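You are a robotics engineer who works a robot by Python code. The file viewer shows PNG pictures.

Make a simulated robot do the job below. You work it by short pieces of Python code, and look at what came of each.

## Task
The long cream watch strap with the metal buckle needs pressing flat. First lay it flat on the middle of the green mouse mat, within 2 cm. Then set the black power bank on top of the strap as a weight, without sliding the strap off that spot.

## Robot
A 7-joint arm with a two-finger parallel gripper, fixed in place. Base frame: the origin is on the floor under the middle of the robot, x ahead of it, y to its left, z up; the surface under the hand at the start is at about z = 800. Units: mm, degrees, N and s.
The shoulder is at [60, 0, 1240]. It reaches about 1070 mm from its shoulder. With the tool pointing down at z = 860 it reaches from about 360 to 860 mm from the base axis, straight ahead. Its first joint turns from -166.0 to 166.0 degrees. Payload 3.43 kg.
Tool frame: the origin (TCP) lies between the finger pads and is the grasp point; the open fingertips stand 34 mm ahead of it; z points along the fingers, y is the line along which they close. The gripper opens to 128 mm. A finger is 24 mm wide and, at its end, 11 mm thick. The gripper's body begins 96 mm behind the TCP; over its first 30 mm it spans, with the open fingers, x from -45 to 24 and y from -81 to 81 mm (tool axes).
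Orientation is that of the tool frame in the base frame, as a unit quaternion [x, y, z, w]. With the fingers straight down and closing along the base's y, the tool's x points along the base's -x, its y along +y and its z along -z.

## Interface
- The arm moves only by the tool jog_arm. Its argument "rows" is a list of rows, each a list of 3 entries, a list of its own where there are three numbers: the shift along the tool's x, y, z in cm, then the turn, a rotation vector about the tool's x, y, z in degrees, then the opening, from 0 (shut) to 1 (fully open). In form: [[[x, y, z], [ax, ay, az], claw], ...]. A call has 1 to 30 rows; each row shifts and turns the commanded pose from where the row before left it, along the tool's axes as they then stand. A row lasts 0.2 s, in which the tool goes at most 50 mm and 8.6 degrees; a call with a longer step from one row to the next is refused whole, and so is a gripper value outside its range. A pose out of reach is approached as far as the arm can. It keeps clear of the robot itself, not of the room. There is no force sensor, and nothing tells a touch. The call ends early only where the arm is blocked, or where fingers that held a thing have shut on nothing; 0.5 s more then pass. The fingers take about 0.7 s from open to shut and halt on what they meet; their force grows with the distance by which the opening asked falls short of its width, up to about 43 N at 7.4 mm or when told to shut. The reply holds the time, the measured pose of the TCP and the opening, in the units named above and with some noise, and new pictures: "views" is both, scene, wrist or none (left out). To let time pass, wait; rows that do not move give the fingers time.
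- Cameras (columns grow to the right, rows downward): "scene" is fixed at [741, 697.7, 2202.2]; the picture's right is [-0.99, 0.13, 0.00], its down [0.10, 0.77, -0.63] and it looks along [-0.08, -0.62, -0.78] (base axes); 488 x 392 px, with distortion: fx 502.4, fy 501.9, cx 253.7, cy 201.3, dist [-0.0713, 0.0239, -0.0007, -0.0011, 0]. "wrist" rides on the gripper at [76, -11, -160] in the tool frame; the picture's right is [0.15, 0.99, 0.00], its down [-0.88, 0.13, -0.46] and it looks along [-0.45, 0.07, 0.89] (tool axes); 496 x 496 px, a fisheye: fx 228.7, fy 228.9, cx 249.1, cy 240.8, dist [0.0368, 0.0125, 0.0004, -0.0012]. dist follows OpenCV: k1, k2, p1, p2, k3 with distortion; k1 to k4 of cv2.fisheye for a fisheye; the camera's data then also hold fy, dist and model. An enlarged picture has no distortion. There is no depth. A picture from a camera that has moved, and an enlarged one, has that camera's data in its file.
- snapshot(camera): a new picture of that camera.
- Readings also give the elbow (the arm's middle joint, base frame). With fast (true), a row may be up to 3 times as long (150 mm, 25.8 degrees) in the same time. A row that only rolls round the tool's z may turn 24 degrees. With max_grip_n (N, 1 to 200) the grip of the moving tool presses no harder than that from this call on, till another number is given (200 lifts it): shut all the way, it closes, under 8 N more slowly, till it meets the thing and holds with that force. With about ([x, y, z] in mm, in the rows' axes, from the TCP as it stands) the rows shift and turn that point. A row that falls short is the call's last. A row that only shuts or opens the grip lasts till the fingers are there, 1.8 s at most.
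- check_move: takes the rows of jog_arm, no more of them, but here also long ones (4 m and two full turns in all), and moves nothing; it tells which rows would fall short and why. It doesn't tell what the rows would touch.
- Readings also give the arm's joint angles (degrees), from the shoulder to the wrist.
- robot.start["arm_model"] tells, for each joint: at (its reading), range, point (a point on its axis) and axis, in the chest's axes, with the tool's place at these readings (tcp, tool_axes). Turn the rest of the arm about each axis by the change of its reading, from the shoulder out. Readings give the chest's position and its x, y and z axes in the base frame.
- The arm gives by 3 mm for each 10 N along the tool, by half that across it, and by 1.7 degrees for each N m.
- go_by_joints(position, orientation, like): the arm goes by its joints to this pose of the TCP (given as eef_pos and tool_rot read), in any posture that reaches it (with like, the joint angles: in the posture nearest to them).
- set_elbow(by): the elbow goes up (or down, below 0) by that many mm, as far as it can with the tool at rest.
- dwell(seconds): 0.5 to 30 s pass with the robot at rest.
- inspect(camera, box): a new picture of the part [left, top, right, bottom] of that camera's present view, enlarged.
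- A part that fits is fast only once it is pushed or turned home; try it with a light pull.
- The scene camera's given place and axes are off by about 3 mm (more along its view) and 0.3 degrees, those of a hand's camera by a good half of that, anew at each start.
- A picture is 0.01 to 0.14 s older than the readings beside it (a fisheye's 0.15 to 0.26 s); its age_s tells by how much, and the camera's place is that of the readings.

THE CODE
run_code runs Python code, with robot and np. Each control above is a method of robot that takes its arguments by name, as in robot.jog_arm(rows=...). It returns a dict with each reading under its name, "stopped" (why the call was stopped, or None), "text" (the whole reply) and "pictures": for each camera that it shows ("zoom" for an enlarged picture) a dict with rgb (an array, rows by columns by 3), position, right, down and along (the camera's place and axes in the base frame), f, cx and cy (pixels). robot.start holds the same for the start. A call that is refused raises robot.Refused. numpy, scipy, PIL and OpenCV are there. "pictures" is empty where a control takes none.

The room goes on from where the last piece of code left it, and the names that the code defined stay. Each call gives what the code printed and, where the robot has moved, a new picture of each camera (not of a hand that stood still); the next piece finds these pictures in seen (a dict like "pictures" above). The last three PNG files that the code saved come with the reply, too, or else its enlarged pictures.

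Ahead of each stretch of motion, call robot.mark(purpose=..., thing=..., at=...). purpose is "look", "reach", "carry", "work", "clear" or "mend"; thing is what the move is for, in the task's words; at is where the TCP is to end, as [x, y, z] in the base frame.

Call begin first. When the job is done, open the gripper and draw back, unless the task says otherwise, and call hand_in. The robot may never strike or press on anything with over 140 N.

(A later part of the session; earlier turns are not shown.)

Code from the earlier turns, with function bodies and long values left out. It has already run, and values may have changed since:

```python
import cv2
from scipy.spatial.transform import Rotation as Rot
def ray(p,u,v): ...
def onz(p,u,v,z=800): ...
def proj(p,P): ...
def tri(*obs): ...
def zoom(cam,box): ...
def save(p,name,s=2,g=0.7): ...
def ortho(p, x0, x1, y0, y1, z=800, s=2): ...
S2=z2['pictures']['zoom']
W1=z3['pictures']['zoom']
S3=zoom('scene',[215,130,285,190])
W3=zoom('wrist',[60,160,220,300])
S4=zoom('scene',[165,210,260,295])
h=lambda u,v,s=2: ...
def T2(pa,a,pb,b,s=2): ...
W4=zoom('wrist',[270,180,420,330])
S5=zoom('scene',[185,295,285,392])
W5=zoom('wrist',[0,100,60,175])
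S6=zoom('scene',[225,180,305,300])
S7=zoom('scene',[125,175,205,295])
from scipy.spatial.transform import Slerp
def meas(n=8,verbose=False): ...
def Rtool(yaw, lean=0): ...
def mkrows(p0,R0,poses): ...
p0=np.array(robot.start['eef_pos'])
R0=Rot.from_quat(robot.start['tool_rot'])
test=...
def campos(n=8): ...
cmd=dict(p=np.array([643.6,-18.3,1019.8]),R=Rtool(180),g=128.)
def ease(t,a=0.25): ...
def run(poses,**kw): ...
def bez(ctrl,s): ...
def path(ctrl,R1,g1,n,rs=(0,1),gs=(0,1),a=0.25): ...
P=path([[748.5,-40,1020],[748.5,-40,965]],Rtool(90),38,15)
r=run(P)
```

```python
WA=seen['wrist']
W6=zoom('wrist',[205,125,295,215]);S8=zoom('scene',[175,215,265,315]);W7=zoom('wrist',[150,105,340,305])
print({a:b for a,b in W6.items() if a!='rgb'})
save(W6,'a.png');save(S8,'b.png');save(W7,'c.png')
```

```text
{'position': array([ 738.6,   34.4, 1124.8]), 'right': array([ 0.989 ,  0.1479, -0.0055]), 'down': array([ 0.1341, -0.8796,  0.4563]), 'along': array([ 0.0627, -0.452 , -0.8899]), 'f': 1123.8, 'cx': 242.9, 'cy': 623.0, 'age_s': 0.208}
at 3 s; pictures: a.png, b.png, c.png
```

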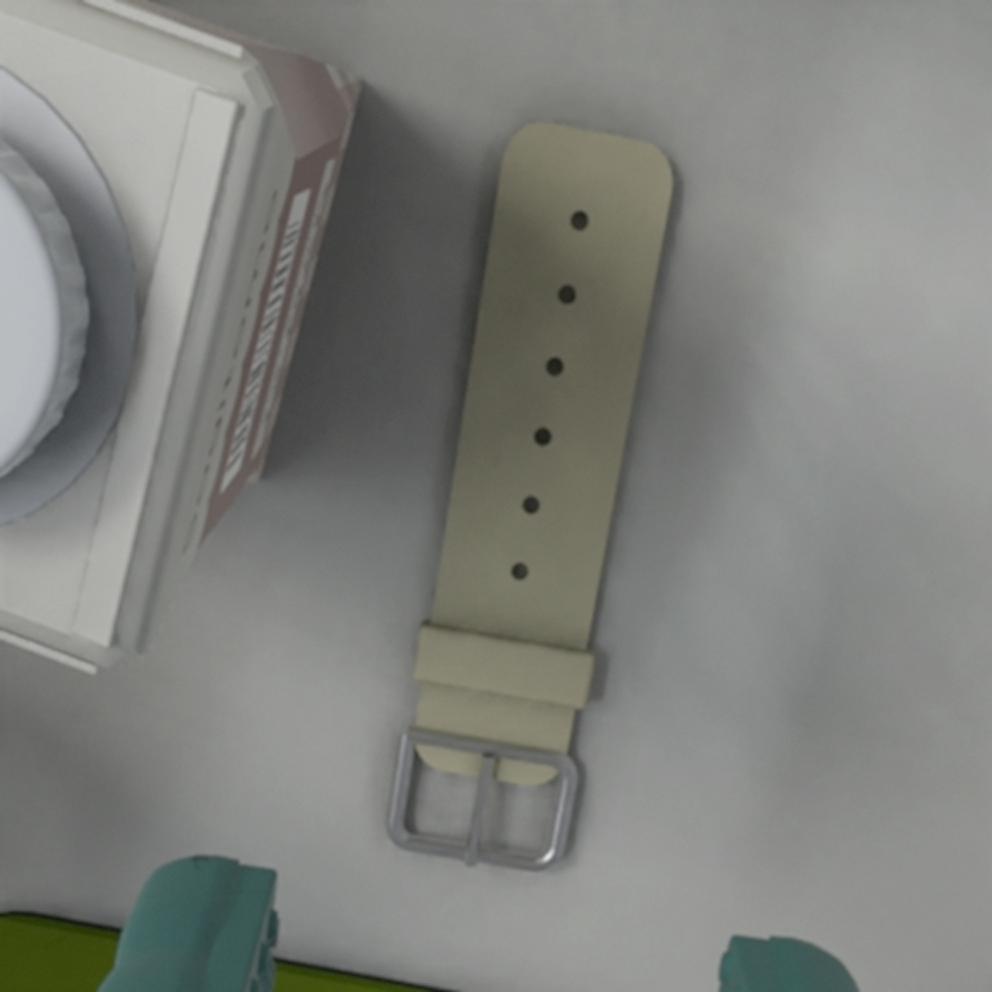

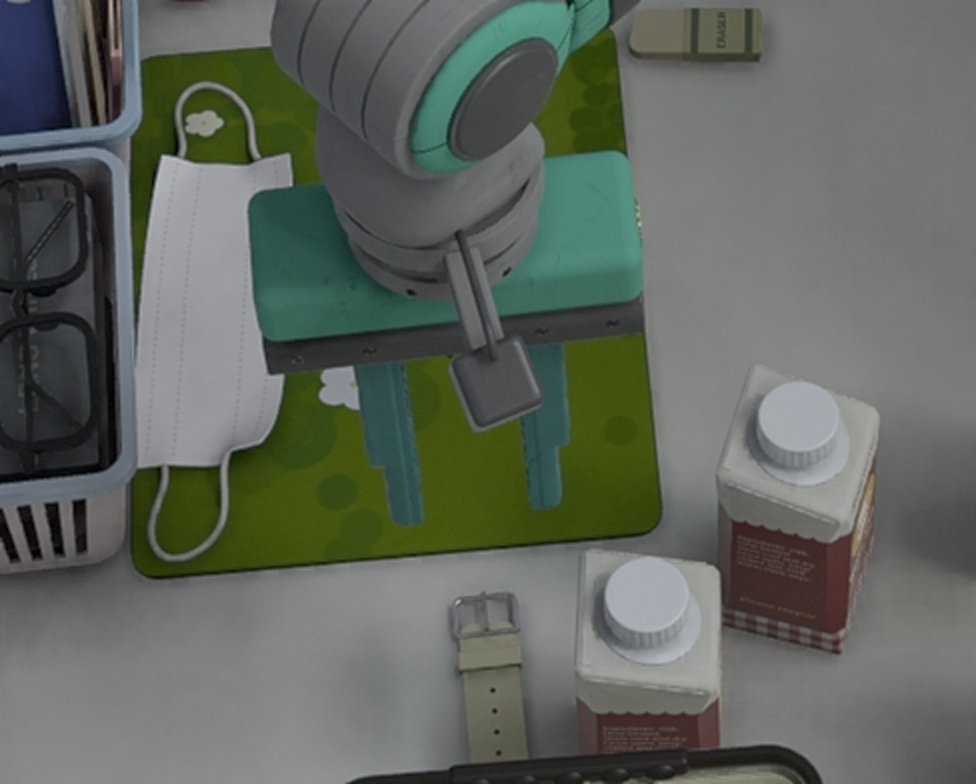

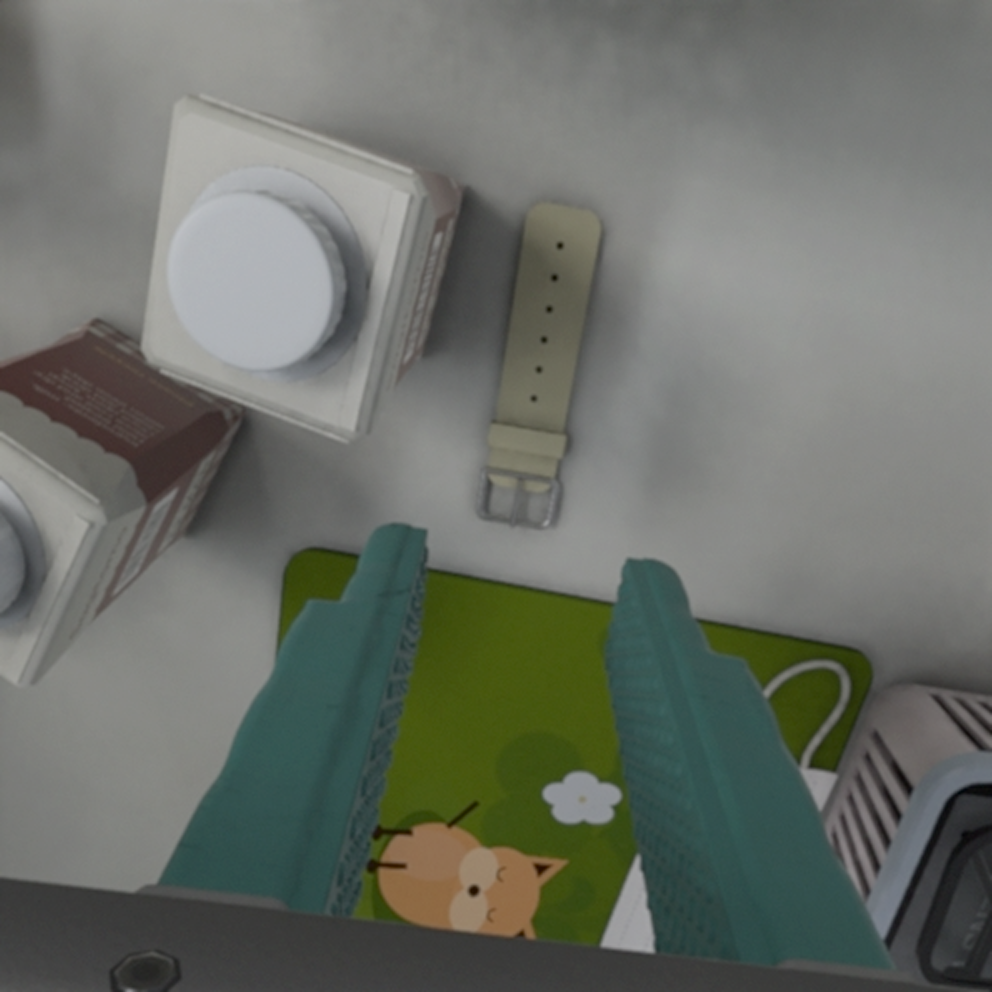

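```python
def T(*o,s=2): return tri(*[(p,*h(*a,s)) for p,a in o])
print('hole1',T((W1,(442,494)),(W6,(519.5,571.5))),T((S2,(396,471)),(W6,(519.5,571.5))),T((S2,(396,471)),(W1,(442,494)),(W6,(519.5,571.5))))
print('tip',T((W1,(258,476)),(W6,(471,860))))
print('keeper',T((W1,(409,441)),(W6,(422,629))),T((W1,(394,538)),(W6,(594,655))),T((W1,(364,536)),(W6,(584,708))))
print('cap',T((W1,(677,535)),(W7,(251,281))))
print('corner',T((W1,(495,592)),(W6,(110,645))),T((W1,(765,663)),(W6,(237,101))))
print('foot',T((W3,(573,388)),(W7,(371,866))),T((W3,(620,396)),(W7,(376,832))))
print('flower',T((S4,(398,498)),(W7,(583,799))))
for a in [(596,133),(579,220),(519.5,571.5),(471,862),(422,629),(594,655),(584,708),(414,680),(498,170),(672,190),(403,735),(579,765),(389,830),(567,855)]:
    print(a,onz(W6,*h(*a),804).round(1))
print('carton base',onz(W6,*h(363,80),800).round(1),onz(W6,*h(263,476),800).round(1))
print('fingertips',onz(W6,*h(276,870),965.5-34).round(1),onz(W6,*h(731,937),965.5-34).round(1))
def ony(p,u,v,y):
    d=ray(p,u,v);return p['position']+d*(y-p['position'][1])/d[1]
for a in [(424,522),(394,524),(530,509),(561,505),(570,442),(564,345),(643,332),(270,373)]:
    print(a,ony(S8,*h(*a),-30).round(1),ony(S8,*h(*a),-20).round(1))
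print(T((S8,(424,522)),(W6,(731,937))),T((S8,(530,510)),(W6,(276,870))))
```

```text
hole1 (array([750.3, -24.2, 800.2]), [0.1, 0.1]) (array([749.1, -21.2, 816.9]), [0.6, 0.6]) (array([748.7, -24.5, 806.7]), [1.8, 1.5, 1.9])
tip (array([749.7, -65.9, 804.1]), [0.4, 0.4])
keeper (array([737.7, -33.6, 801.4]), [0.4, 0.4]) (array([762.5, -33.9, 801.5]), [0.0, 0.0]) (array([762.2, -41. , 803.3]), [0.2, 0.2])
cap (array([690.6,  11.5, 927.9]), [0.5, 0.5])
corner (array([710.3, -15. , 918.1]), [0.1, 0.1]) (array([717.2,  31.1, 918.2]), [0.5, 0.5])
foot (array([ 714. , -216.7,  804. ]), [1.4, 1.4]) (array([ 714.6, -199.4,  804.2]), [1.3, 1.3])
flower (array([ 794. , -179. ,  794.4]), [2.1, 2.1])
(596, 133) [751.4  31.8 804. ]
(579, 220) [750.9  21.5 804. ]
(519.5, 571.5) [750.2 -23.6 804. ]
(471, 862) [749.5 -65.9 804. ]
(422, 629) [737.8 -33.4 804. ]
(594, 655) [762.4 -33.4 804. ]
(584, 708) [762.2 -41.  804. ]
(414, 680) [737.7 -40.7 804. ]
(498, 170) [739.6  25.7 804. ]
(672, 190) [762.2  26.8 804. ]
(403, 735) [737.2 -48.7 804. ]
(579, 765) [762.9 -49.2 804. ]
(389, 830) [737.  -62.9 804. ]
(567, 855) [763.4 -62.7 804. ]
carton base [721.   33.4 800. ] [713.3 -16.9 800. ]
fingertips [728.1 -29.3 931.5] [769.4 -29.4 931.5]
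(424, 522) [766.8 -30.  936.8] [766.4 -20.  954.2]
(394, 524) [777.7 -30.  937.9] [777.2 -20.  955.3]
(530, 509) [727.6 -30.  937.4] [727.8 -20.  954.8]
(561, 505) [716.1 -30.  937.7] [716.5 -20.  955.1]
(570, 442) [711.2 -30.  981.7] [711.6 -20.  998.4]
(564, 345) [ 710.9  -30.  1046.8] [ 711.3  -20.  1062.7]
(643, 332) [ 683.3  -30.  1049.5] [ 684.1  -20.  1065.4]
(270, 373) [ 812.4  -30.  1049.9] [ 811.5  -20.  1065.7]
(array([766.7, -24.1, 947.3]), [0.2, 0.2]) (array([728.3, -24.9, 945.3]), [0.6, 0.6])
at 3 s; pictures: none, as the robot has not moved
```

```python
robot.mark(purpose='reach',thing='long cream watch strap',at=[749.7,-38,834])
r=run(path([[749.7,-38,848]],Rtool(89),38,7))
W8=zoom('wrist',[185,120,325,275])
print({a:b for a,b in W8.items() if a!='rgb'})
save(W8,'a.png')
S9=zoom('scene',[185,255,265,325]);save(S9,'b.png')
```

```text
time_s: 5.1
eef_pos: [749.5, -38.7, 848.3]
tool_rot: [0.712, 0.703, 0.0, 0.002]
finger_gap: 39.2
joint angles: [38.3, 81.1, -97.4, 74.1, -96.8, 80.5, -52.3]
elbow: [419.6, -234.3, 1167.5]
joints allow a turn about the tool's z of: [230.0, -120.0]
chest position: [59.5, 0.2, 1239.7]
chest axes: [[1.0, -0.0002, 0.0], [0.0002, 1.0, 0.0], [0.0, 0.0, 1.0]]
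stopped None err [-0.2 -0.7  0.3] [-0.16 -0.16  0.27]
{'position': array([ 740. ,   37.9, 1006.9]), 'right': array([0.991 , 0.1339, 0.0026]), 'down': array([ 0.1179, -0.8812,  0.4579]), 'along': array([ 0.0636, -0.4534, -0.8891]), 'f': 659.4, 'cx': 227.5, 'cy': 393.4, 'age_s': 0.207}
at 5 s; pictures: scene, wrist, a.png, b.png
```

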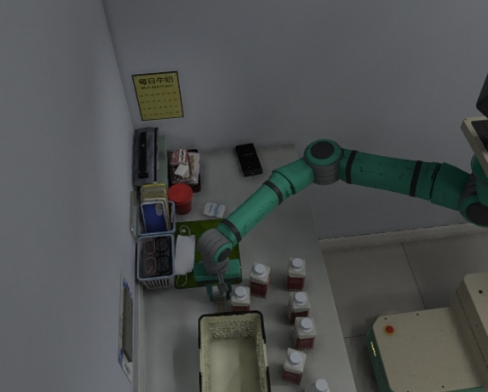

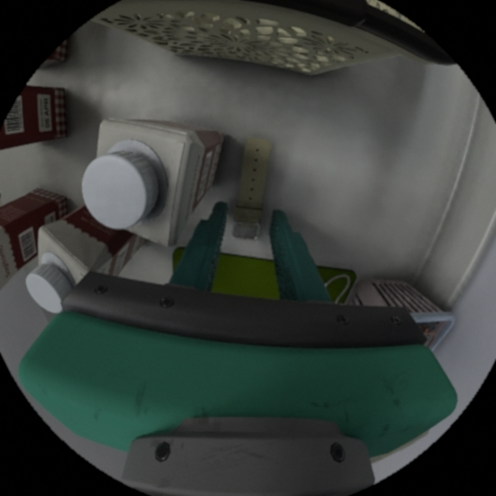

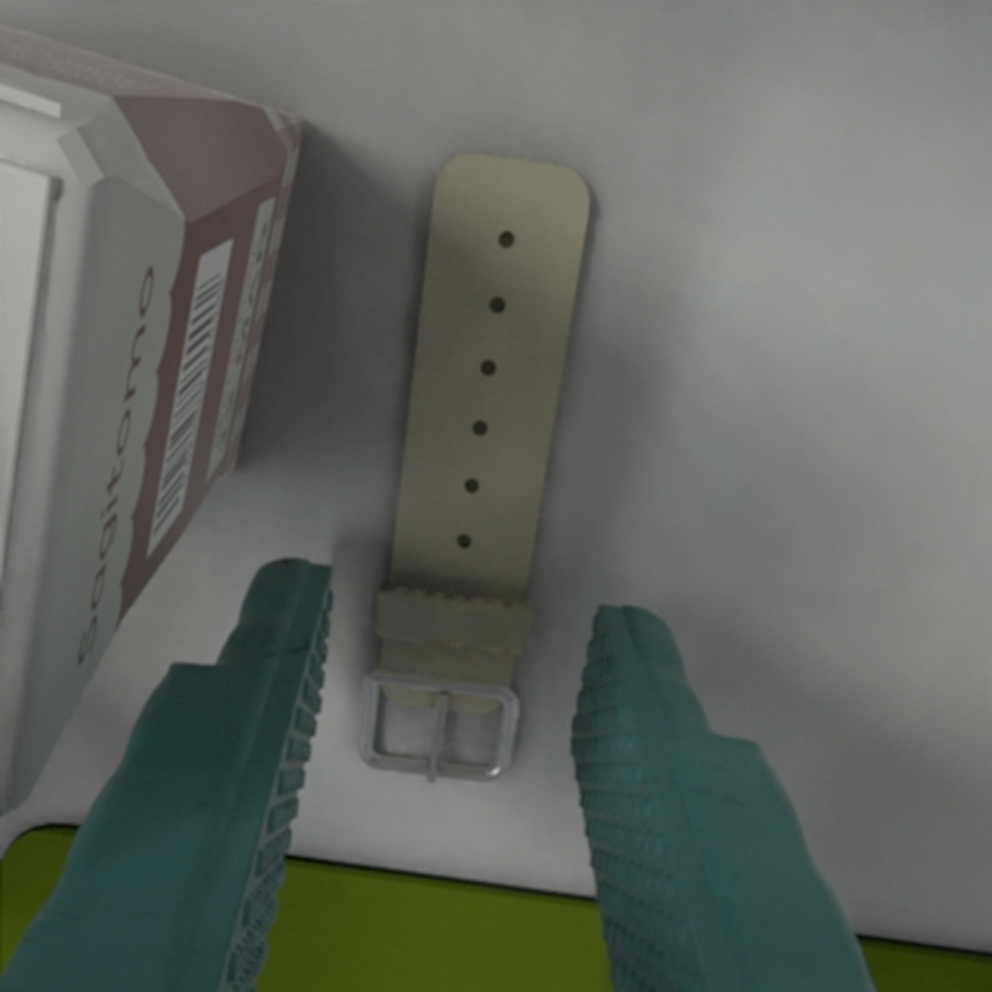

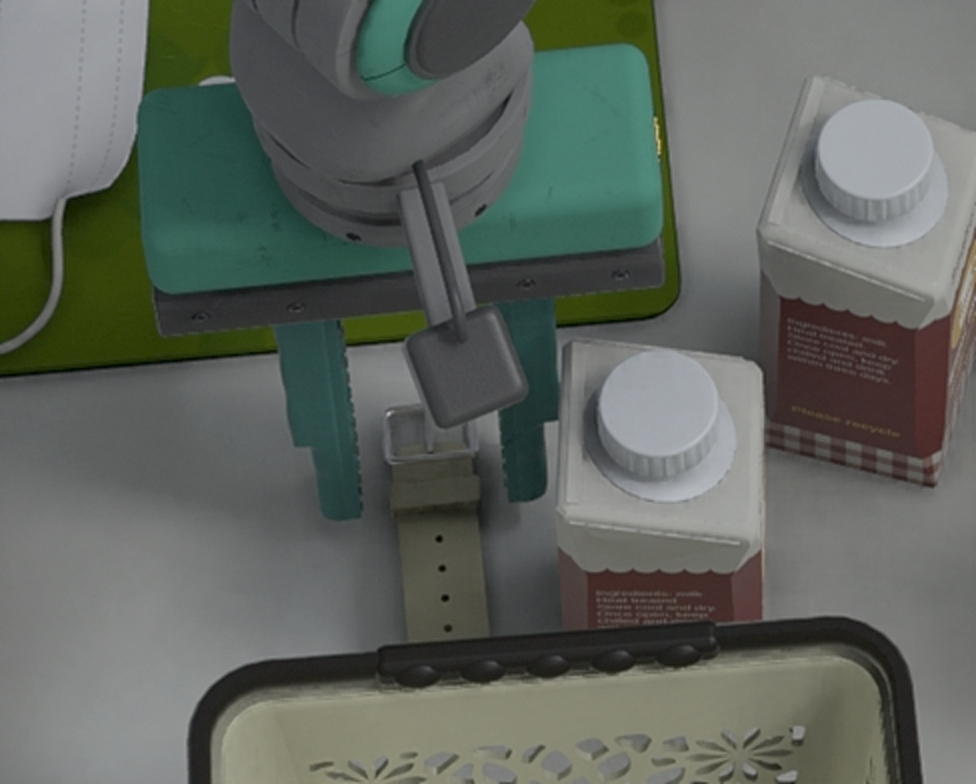

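```python
for z in (796,800,802,804,806,808,812):
    a=onz(W6,*h(579,220),z)-onz(W6,*h(519.5,571.5),z);b=onz(W8,*h(506.5,239),z)-onz(W8,*h(464,541),z)
    a2=onz(W6,*h(596,133),z)-onz(W6,*h(471,863),z);b2=onz(W8,*h(517,159),z)-onz(W8,*h(432,780),z)
    a3=onz(W6,*h(363,80),z)-onz(W6,*h(263,476),z);b3=onz(W8,*h(304,122),z)-onz(W8,*h(236,471),z)
    print(z,[round(float(np.linalg.norm(v)),2) for v in (a,b,a2,b2,a3,b3)])
print(T((W1,(442,494)),(W8,(464,541))),T((W1,(258,476)),(W8,(432,777))))
for a in [(517,159),(464,541),(432,780),(381,592),(531,608)]: print(onz(W8,*h(*a),804).round(1))
print('tips',onz(W8,*h(331,567),814).round(1),onz(W8,*h(599,606),814).round(1))
```

```text
796 [46.22, 46.32, 100.29, 101.44, 51.47, 51.66]
800 [45.66, 45.44, 99.07, 99.52, 50.84, 50.68]
802 [45.38, 45.0, 98.46, 98.56, 50.53, 50.19]
804 [45.1, 44.56, 97.85, 97.59, 50.21, 49.7]
806 [44.81, 44.12, 97.24, 96.63, 49.9, 49.21]
808 [44.53, 43.68, 96.63, 95.67, 49.59, 48.72]
812 [43.97, 42.81, 95.41, 93.75, 48.96, 47.74]
(array([750.4, -23.8, 799.1]), [0.4, 0.4]) (array([750.8, -66.1, 801.2]), [0.7, 0.7])
[749.8  32.9 804. ]
[750.  -22.1 804. ]
[750.3 -64.7 804. ]
[737.9 -32.2 804. ]
[762.2 -31.6 804. ]
tips [730.1 -25.8 814. ] [771.5 -26.5 814. ]
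at 5 s; pictures: none, as the robot has not moved
```

```python
R=Rtool(89)
P=path([[749.5,-37.5,833.5]],R,34,3)+[([749.5,-37.5,833.5],R,34),([749.5,-37.5,833.5],R,0)]
r=run(P,max_grip_n=16)
W9=zoom('wrist',[185,120,325,275]);save(W9,'a.png');print(W9['position'])
```

```text
time_s: 7.5
eef_pos: [749.6, -37.5, 833.6]
tool_rot: [0.713, 0.701, -0.001, 0.0]
finger_gap: 25.9
joint angles: [38.0, 80.1, -98.0, 73.2, -97.3, 79.6, -52.4]
elbow: [419.9, -233.4, 1161.5]
joints allow a turn about the tool's z of: [230.0, -120.0]
chest position: [59.5, 0.2, 1239.7]
chest axes: [[1.0, -0.0002, 0.0], [0.0002, 1.0, 0.0], [0.0, 0.0, 1.0]]
stopped None err [0.1 0.  0.1] [-0.08  0.08  0.03]
[739.6  37.  994.2]
at 7 s; pictures: scene, wrist, a.png
```

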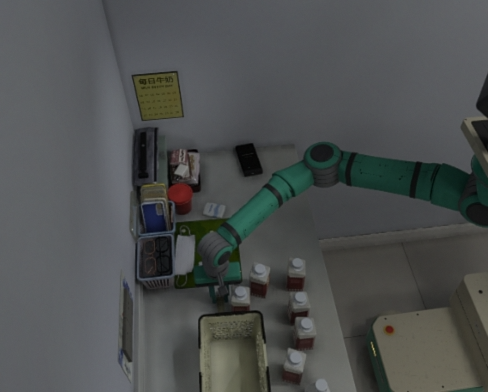

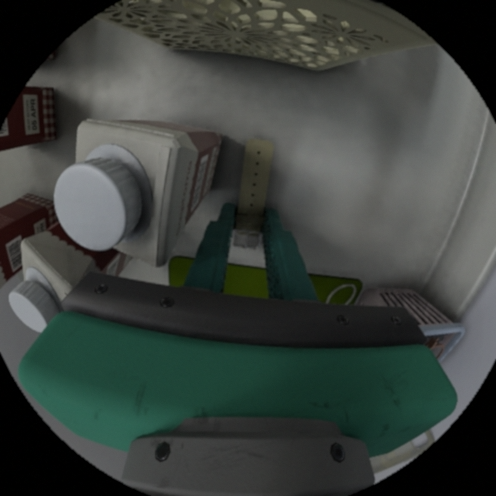

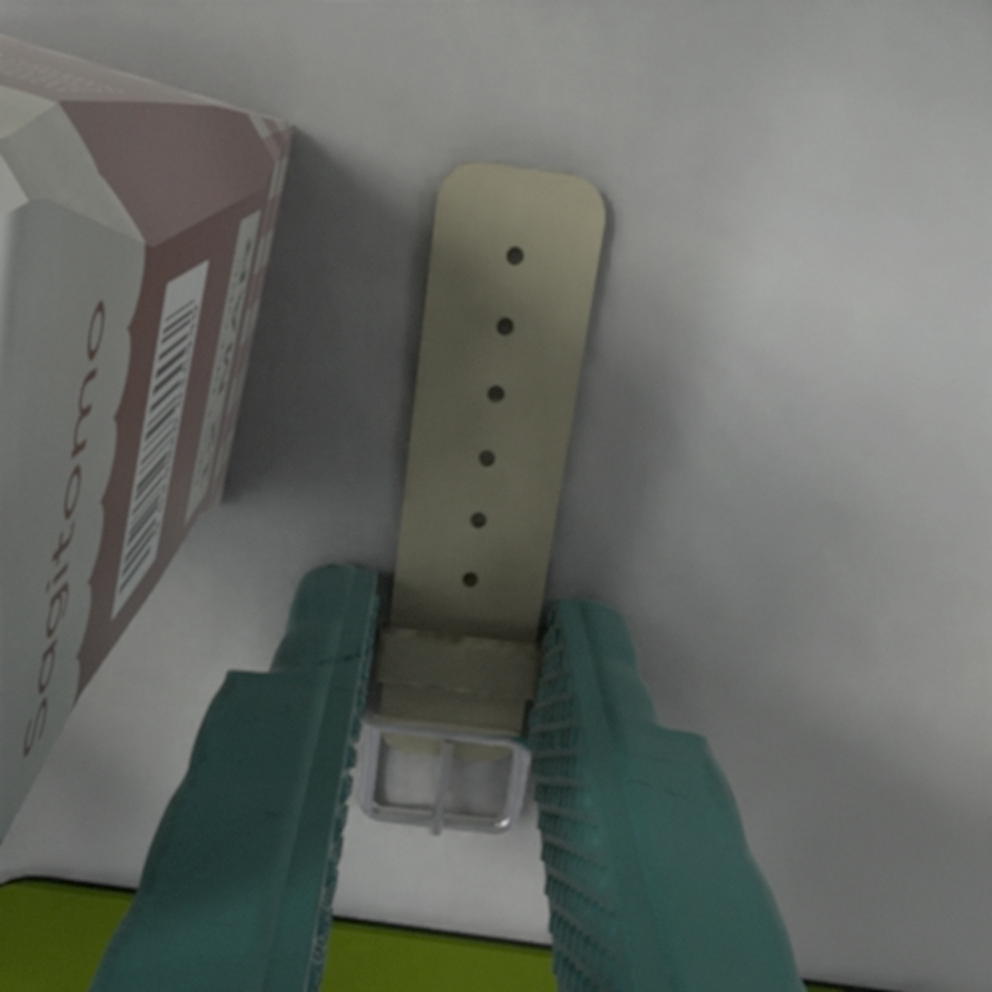

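```python
robot.mark(purpose='carry',thing='long cream watch strap',at=[771,-241,837])
r=run(path([[749.5,-40,900],[771,-225,895],[771,-241,852]],R,0,11))
W10=zoom('wrist',[185,120,325,275]);save(W10,'a.png');print(W10['position'])
WB=robot.snapshot(camera='wrist')['pictures']['wrist'];save(WB,'b.png')
S10=zoom('scene',[165,210,260,295]);save(S10,'c.png')
```

```text
time_s: 10.7
eef_pos: [768.7, -242.1, 851.3]
tool_rot: [0.715, 0.7, 0.001, 0.001]
finger_gap: 1.0
joint angles: [45.3, 81.9, -96.9, 55.9, -92.9, 79.7, -77.4]
elbow: [391.3, -278.2, 1173.5]
joints allow a turn about the tool's z of: [250.0, -90.0]
chest position: [58.3, 0.8, 1239.5]
chest axes: [[1.0, -0.0003, 0.0], [0.0003, 1.0, 0.0001], [0.0, -0.0001, 1.0]]
stopped in row 11: the held thing left the tool; the commanded pose is now the measured one
stopped stopped in row 11: the held thing left the tool; the commanded pose is now the measured one err [-2.3 -1.1 -0.7] [-0.   -0.16 -0.21]
[ 762.2 -166.6 1011.2]
at 11 s; pictures: scene, wrist, a.png, b.png, c.png
```

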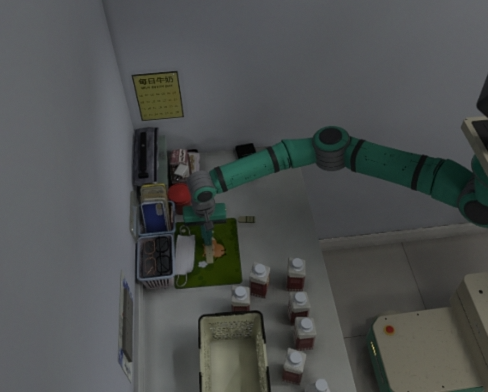

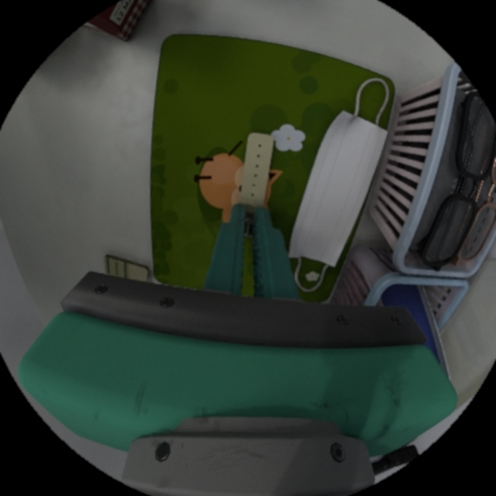

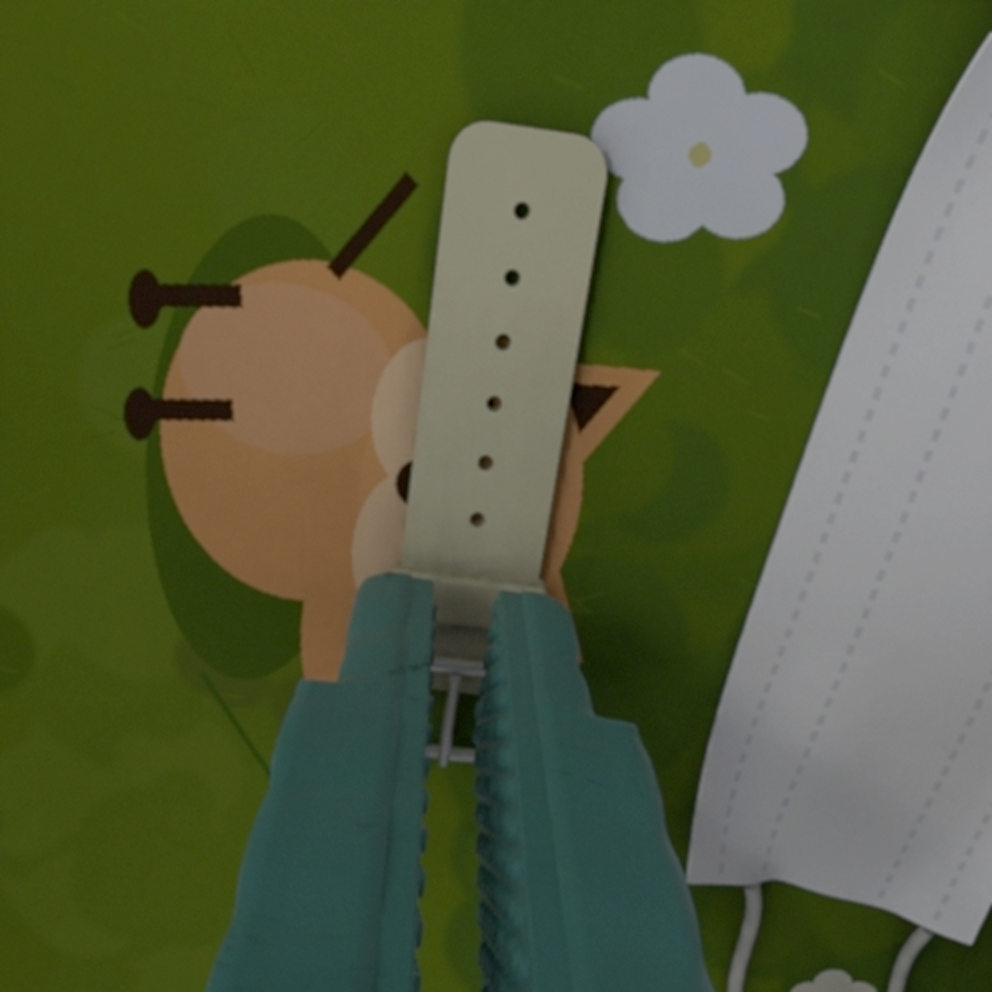

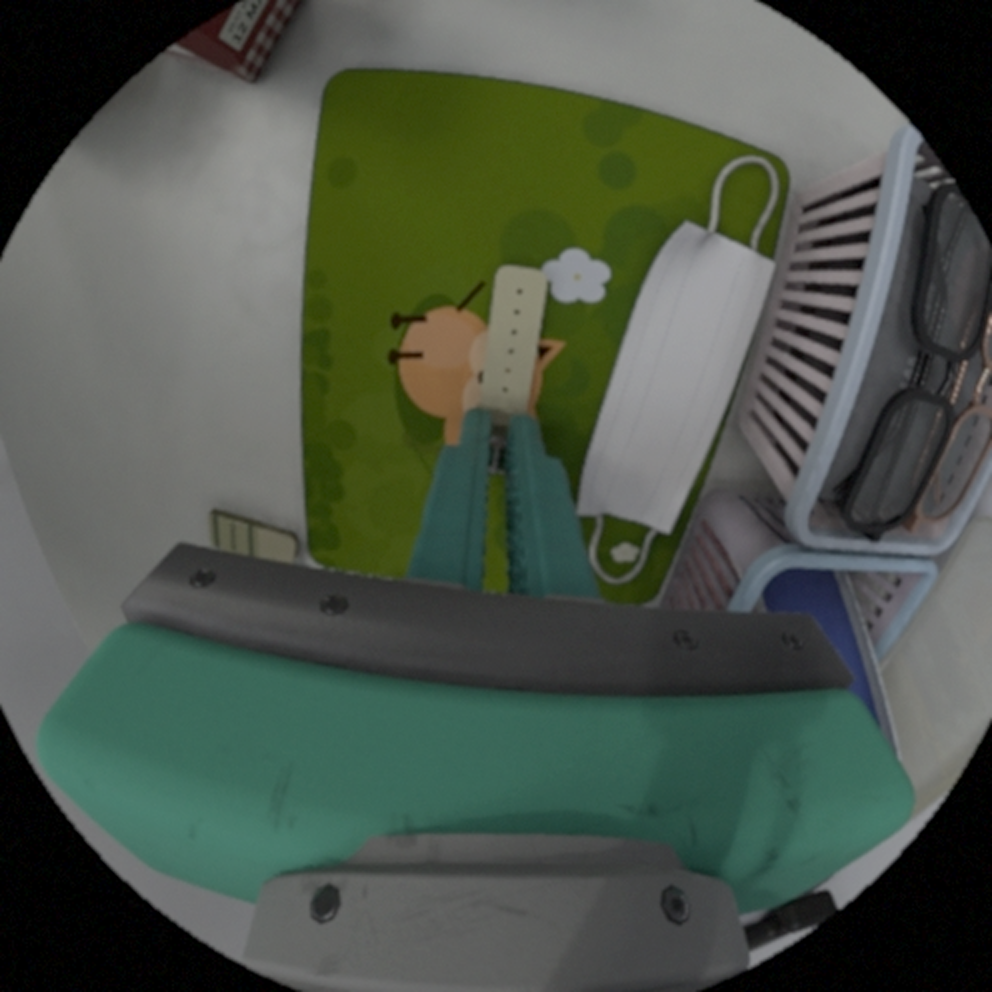

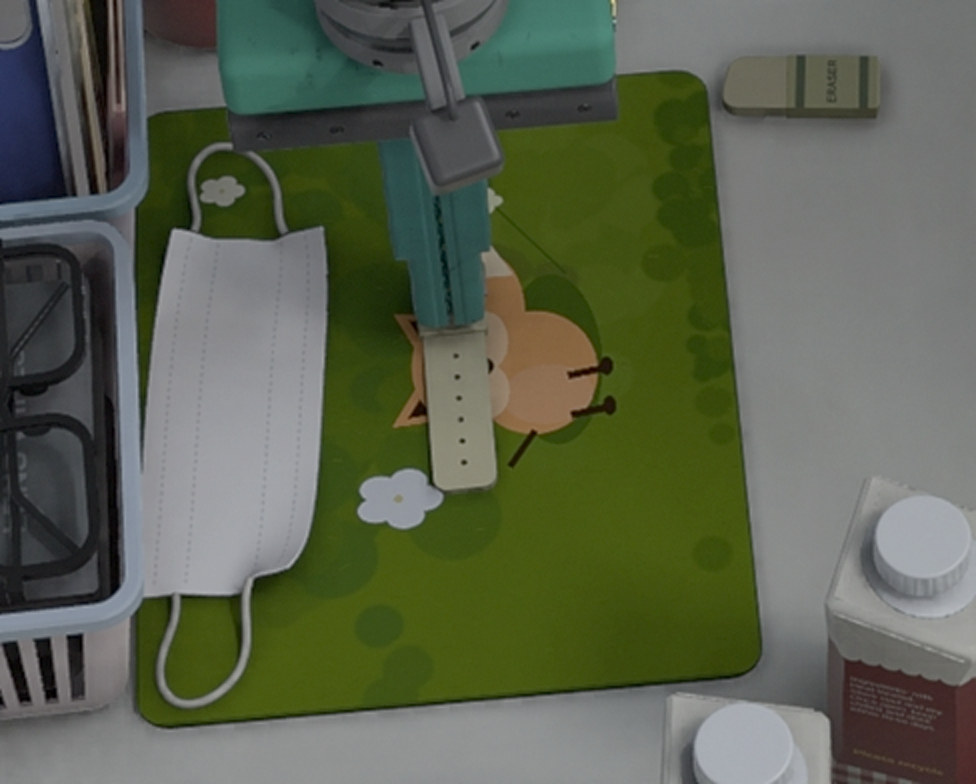

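```python
def line_fit(P):
    P=np.array(P)[:,:2];c=P.mean(0);d=np.linalg.svd(P-c)[2][0];return c,d
def isect(a,b):
    t=np.linalg.solve(np.stack([a[1],-b[1]],1),b[0]-a[0]);return a[0]+t[0]*a[1]
e1=onz(W10,*h(533,127),806);e2=onz(W10,*h(443,767),806);print('strap ends',e1,e2,(e1+e2)/2,np.linalg.norm(e1-e2))
for z in (802,804,806,808): print(z,np.linalg.norm(onz(W10,*h(522,210),z)-onz(W10,*h(477,519),z)),np.linalg.norm(onz(W9,*h(515,256),z)-onz(W9,*h(470,579),z)))
print('scene holes',onz(S10,*h(456,356),806),onz(S10,*h(464,462),806),'wrist',onz(W10,*h(477,519),806),onz(W10,*h(522,210),806))
print('flower',onz(S10,*h(398,498),803),onz(W10,*h(700,154),803),T((W10,(700,154)),(W7,(583,799))),T((W10,(140,413)),(W3,(573,388))))
print('mask corner',T((W10,(687,884)),(S10,(324,227))),onz(W10,*h(687,884),805),onz(W10,*h(830,370),805),onz(W10,*h(960,80),805))
o=ortho(WB,640,920,-380,-60,803,3)
for (x,y),c in [((776.5,-220),(255,0,0)),((e1+e2)[:2]/2,(0,0,255))]:
    cv2.circle(o,(int((y+380)*3),int((x-640)*3)),4,c,-1)
cv2.circle(o,(int((-220+380)*3),int((776.5-640)*3)),60,(255,0,0),1)
save(o,'a.png',1)
o=ortho(S10,640,920,-380,-60,803,3);cv2.circle(o,(int((-223.8+380)*3),int((777-640)*3)),60,(255,0,0),1);save(o,'b.png',1)
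```

```text
strap ends [ 773.54571032 -166.95271932  806.        ] [ 773.15165084 -267.03365038  806.        ] [ 773.34868058 -216.99318485  806.        ] 100.0817068448236
802 46.187046208352804 45.92739320071917
804 45.74548744919073 45.449480680420336
806 45.30392869002866 44.97156816012148
808 44.862369930866585 44.49365563982264
scene holes [ 768.64677769 -231.27279187  806.        ] [ 769.19220029 -186.10769394  806.        ] wrist [ 773.18792955 -222.93222943  806.        ] [ 773.59882397 -177.63016413  806.        ]
flower [ 793.5492626  -176.14912378  803.        ] [ 797.8310741 -167.3729944  803.       ] (array([ 794.1, -167.3,  809.2]), [2.6, 2.6]) (array([ 717.4, -217.2,  799.9]), [3.0, 3.0])
mask corner (array([ 809.8, -263.9,  845.8]), [1.8, 1.8]) [ 820.28383398 -285.60659266  805.        ] [ 823.16766228 -193.81256229  805.        ] [ 831.14901708 -153.83314385  805.        ]
at 11 s; pictures: a.png, b.png
```

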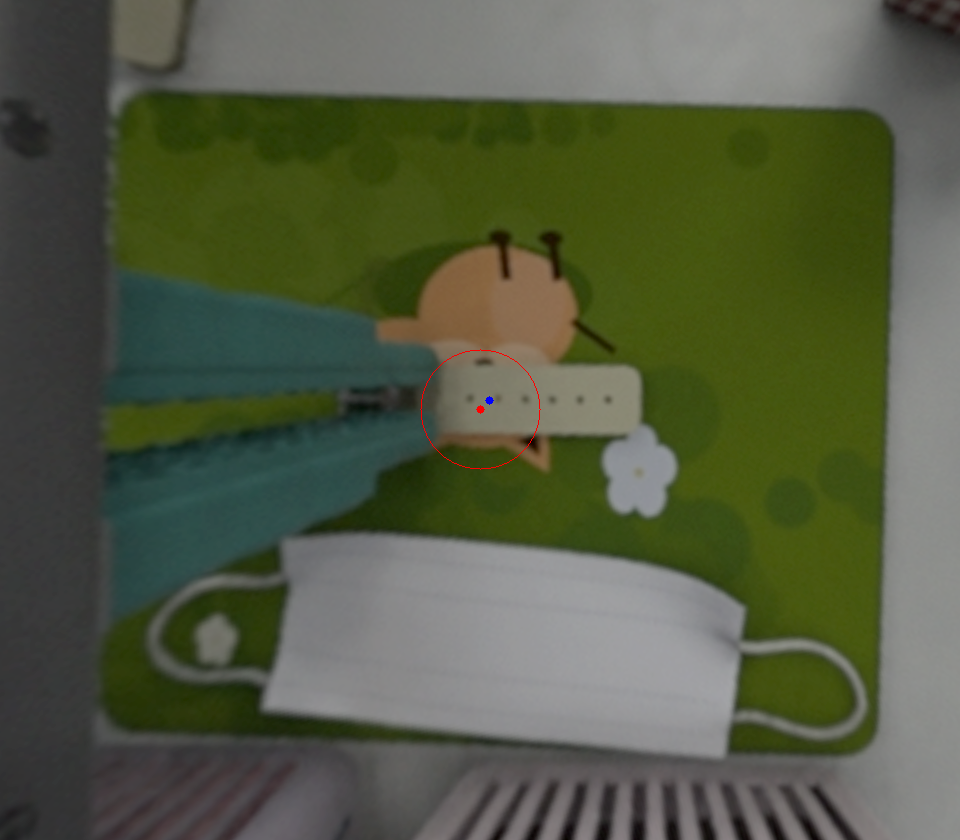

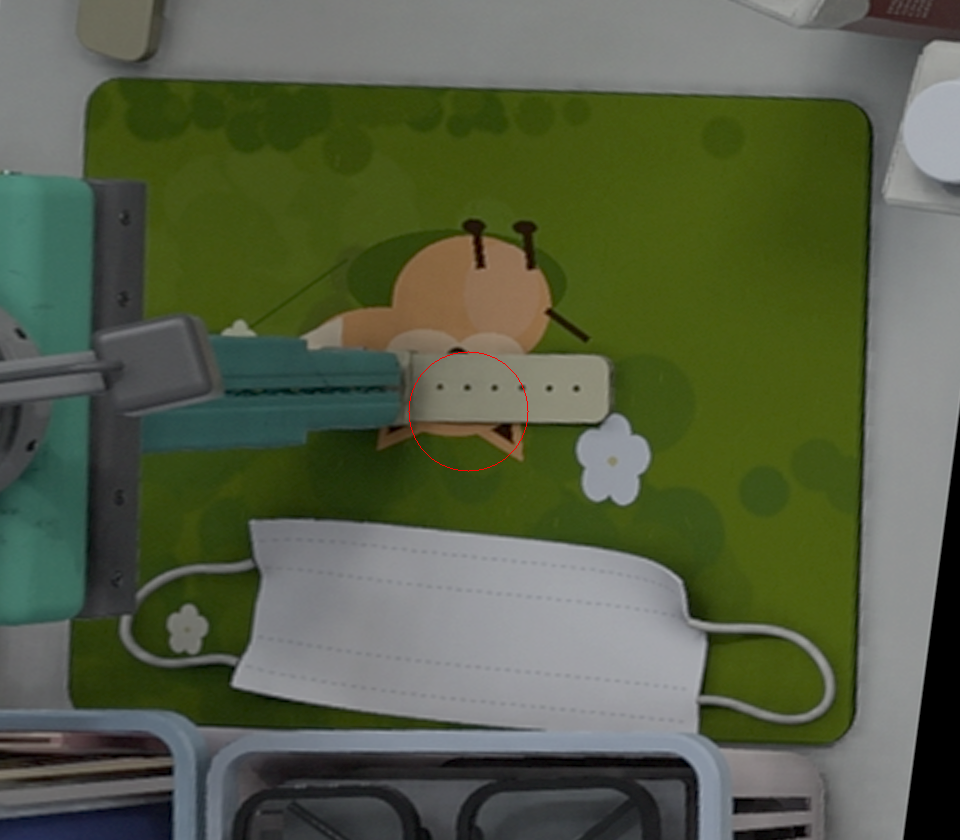

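```python
cmd.update(p=np.array([769.5,-242.0,851.4]),R=Rtool(88.9),g=0.)
Rb=Rtool(97,8);zb=Rb.apply([0,0,1])
G=np.array([590.5,-606,814])-24*zb
pre=G-60*zb;print(G,pre)
P=path([[769.5,-245,940],pre-60*zb+np.array([25,45,0]),pre],Rb,100,14,rs=(0.05,0.85),gs=(0.08,0.7))
print(robot.check_move(rows=mkrows(cmd['p'],cmd['R'],P))['text'])
robot.mark(purpose='reach',thing='black power bank',at=[float(v) for v in G])
r=run(P,max_grip_n=200)
W11=zoom('wrist',[165,105,345,295]);save(W11,'a.png');print(W11['position'])
S11=zoom('scene',[205,75,305,190]);save(S11,'b.png')
S12=zoom('scene',[165,210,260,295]);save(S12,'c.png')
```

```text
[ 590.09293757 -602.68474258  837.76643365] [ 589.07528151 -594.39659904  897.18251777]
every row is in reach
time_s: 14.0
eef_pos: [587.6, -595.3, 897.9]
tool_rot: [0.662, 0.746, -0.046, 0.052]
finger_gap: 100.9
joint angles: [71.2, 86.7, -99.5, 52.2, -94.1, 77.1, -114.4]
elbow: [235.2, -398.0, 1207.6]
joints allow a turn about the tool's z of: [290.0, -50.0]
chest position: [60.7, -0.5, 1239.6]
chest axes: [[1.0, -0.0005, 0.0001], [0.0005, 1.0, 0.0001], [-0.0001, -0.0001, 1.0]]
stopped None err [-1.5 -0.9  0.7] [ 0.04 -0.01 -0.17]
[ 566.  -499.  1046.1]
at 14 s; pictures: scene, wrist, a.png, b.png, c.png
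```

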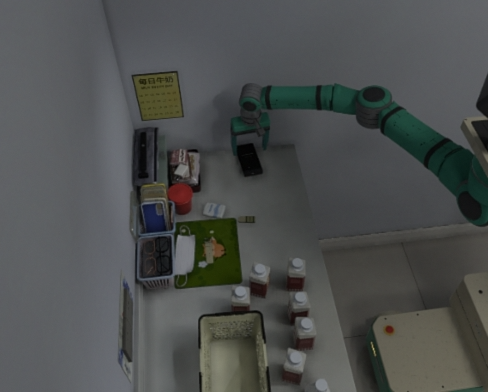

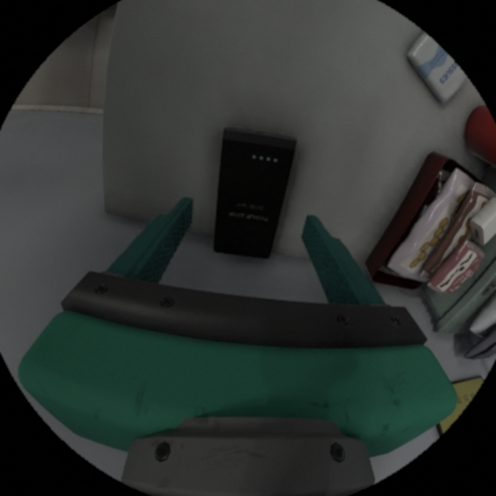

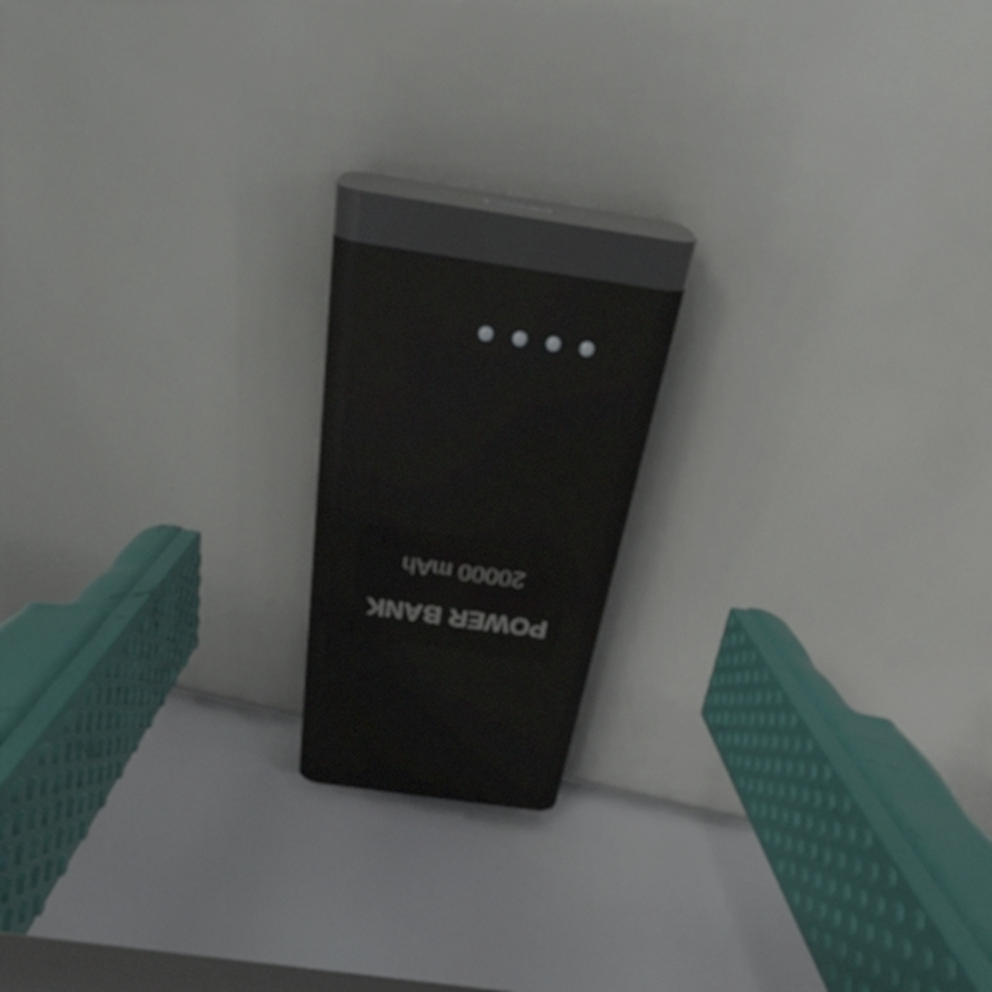

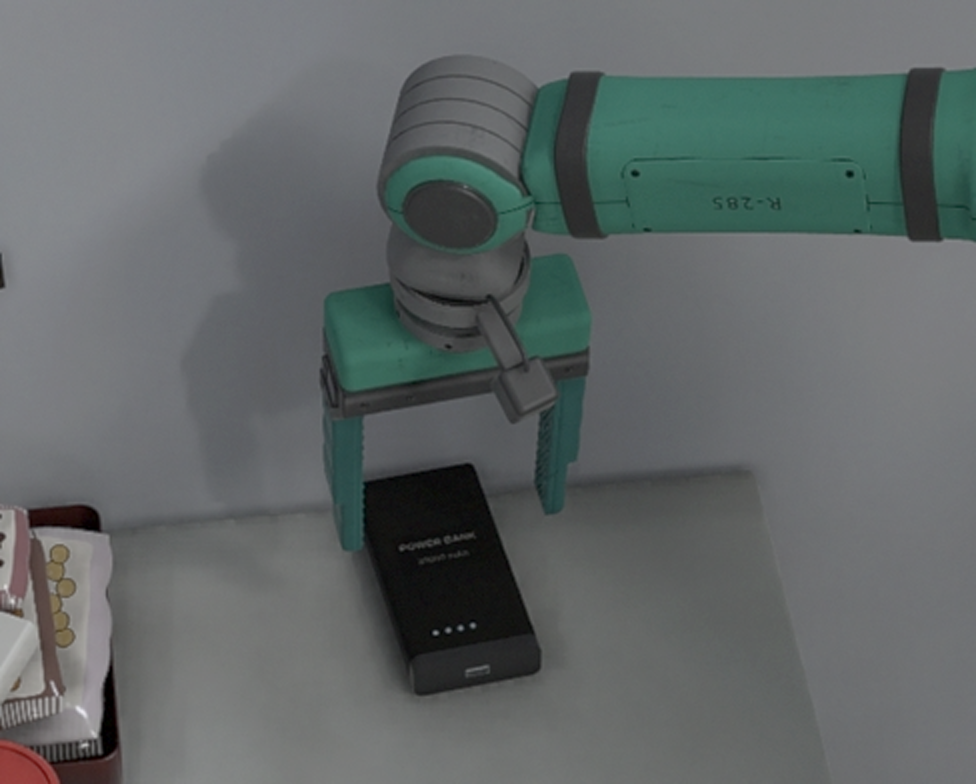

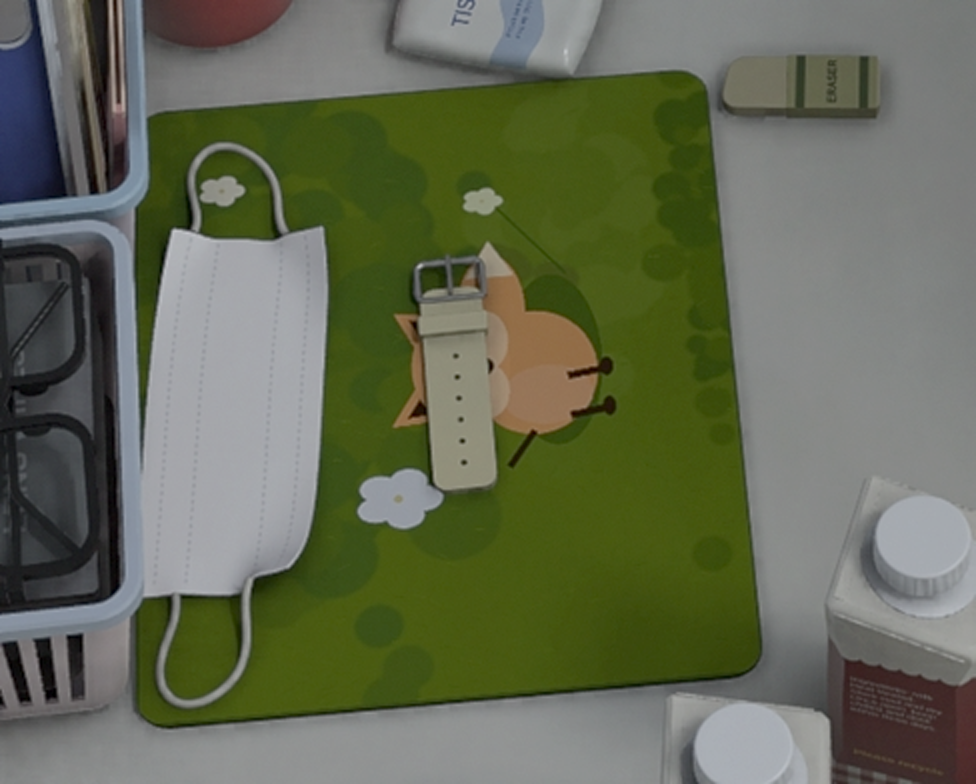

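```python
W12=zoom('wrist',[165,105,345,295]);save(W12,'a.png',g=0.55);print(W12['position'],W12['along'],W11['along'])
def tcp_from(p,R): return p['position']-R.apply([76,-11,-160])
print('tcp',tcp_from(W12,Rb))
print('led',T((W5,(211,820)),(W11,(587,349))),T((S3,(453,492)),(W11,(587,349))),T((W5,(178,770)),(W11,(486,334))))
print('P',T((W5,(86,826)),(W11,(546,630))))
for z in (822,826):
    C=np.array([onz(W11,*h(*a),z) for a in [(336,184),(696,243),(553,811),(299,779)]]);print(z,C.round(1),C.mean(0))
    d=C[0]+C[1]-C[2]-C[3];print(np.degrees(np.arctan2(d[1],d[0])),np.linalg.norm(d)/2)
print('wall',onz(W11,*h(180,690),800),onz(W11,*h(745,820),800))
tz=(cmd['p']+Rb.apply([12,0,34]))[2]
a=onz(W11,*h(200,533),tz);b=onz(W11,*h(731,609),tz);print('tips',a,b,(a+b)/2,cmd['p']+Rb.apply([12,0,34]),np.degrees(np.arctan2(*(b-a)[1::-1])))
e1=onz(S12,*h(448,256),806);e2=onz(S12,*h(466,488),806);print('strap',e1,e2,(e1+e2)/2)
print('strap before',onz(S2,*h(385,347),803),onz(S2,*h(396,471),803),onz(S12,*h(456,356),806))
S13=zoom('scene',[180,220,246,280]);save(S13,'b.png')
```

```text
[ 566.  -499.  1046.1] [ 0.1355 -0.5591 -0.818 ] [ 0.1355 -0.5591 -0.818 ]
tcp [ 588.80368945 -594.46054716  898.23426467]
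led (array([ 600.7, -549.2,  829.2]), [0.9, 0.9]) (array([ 600.8, -547.6,  836.9]), [0.4, 0.4]) (array([ 580. , -551.9,  829.2]), [1.1, 1.1])
P (array([ 612.7, -612.6,  831.2]), [0.7, 0.7])
822 [[ 545.9 -534.6  822. ]
 [ 616.9 -525.8  822. ]
 [ 635.2 -672.3  822. ]
 [ 564.7 -680.9  822. ]] [ 590.65330049 -603.4024181   822.        ]
97.22898041256278 147.56250621023597
826 [[ 546.2 -533.9  826. ]
 [ 616.  -525.4  826. ]
 [ 634.  -669.2  826. ]
 [ 564.7 -677.7  826. ]] [ 590.21325943 -601.53892112  826.        ]
97.22898041256272 144.92863729082086
wall [ 526.17059793 -676.48059088  800.        ] [ 699.70418496 -676.22194233  800.        ]
tips [ 535.86838954 -594.39811229  861.84332623] [ 640.68435124 -581.8031654   861.84332623] [ 588.27637039 -588.10063885  861.84332623] [ 588.20375345 -587.29857258  861.84332623] 6.851951034404778
strap [ 768.2796763  -275.34690875  806.        ] [ 769.30994976 -175.25943096  806.        ] [ 768.79481303 -225.30316985  806.        ]
strap before [748.2592243  -72.75677287 803.        ] [748.67185403 -28.36717476 803.        ] [ 768.64677769 -231.27279187  806.        ]
at 14 s; pictures: a.png, b.png
```

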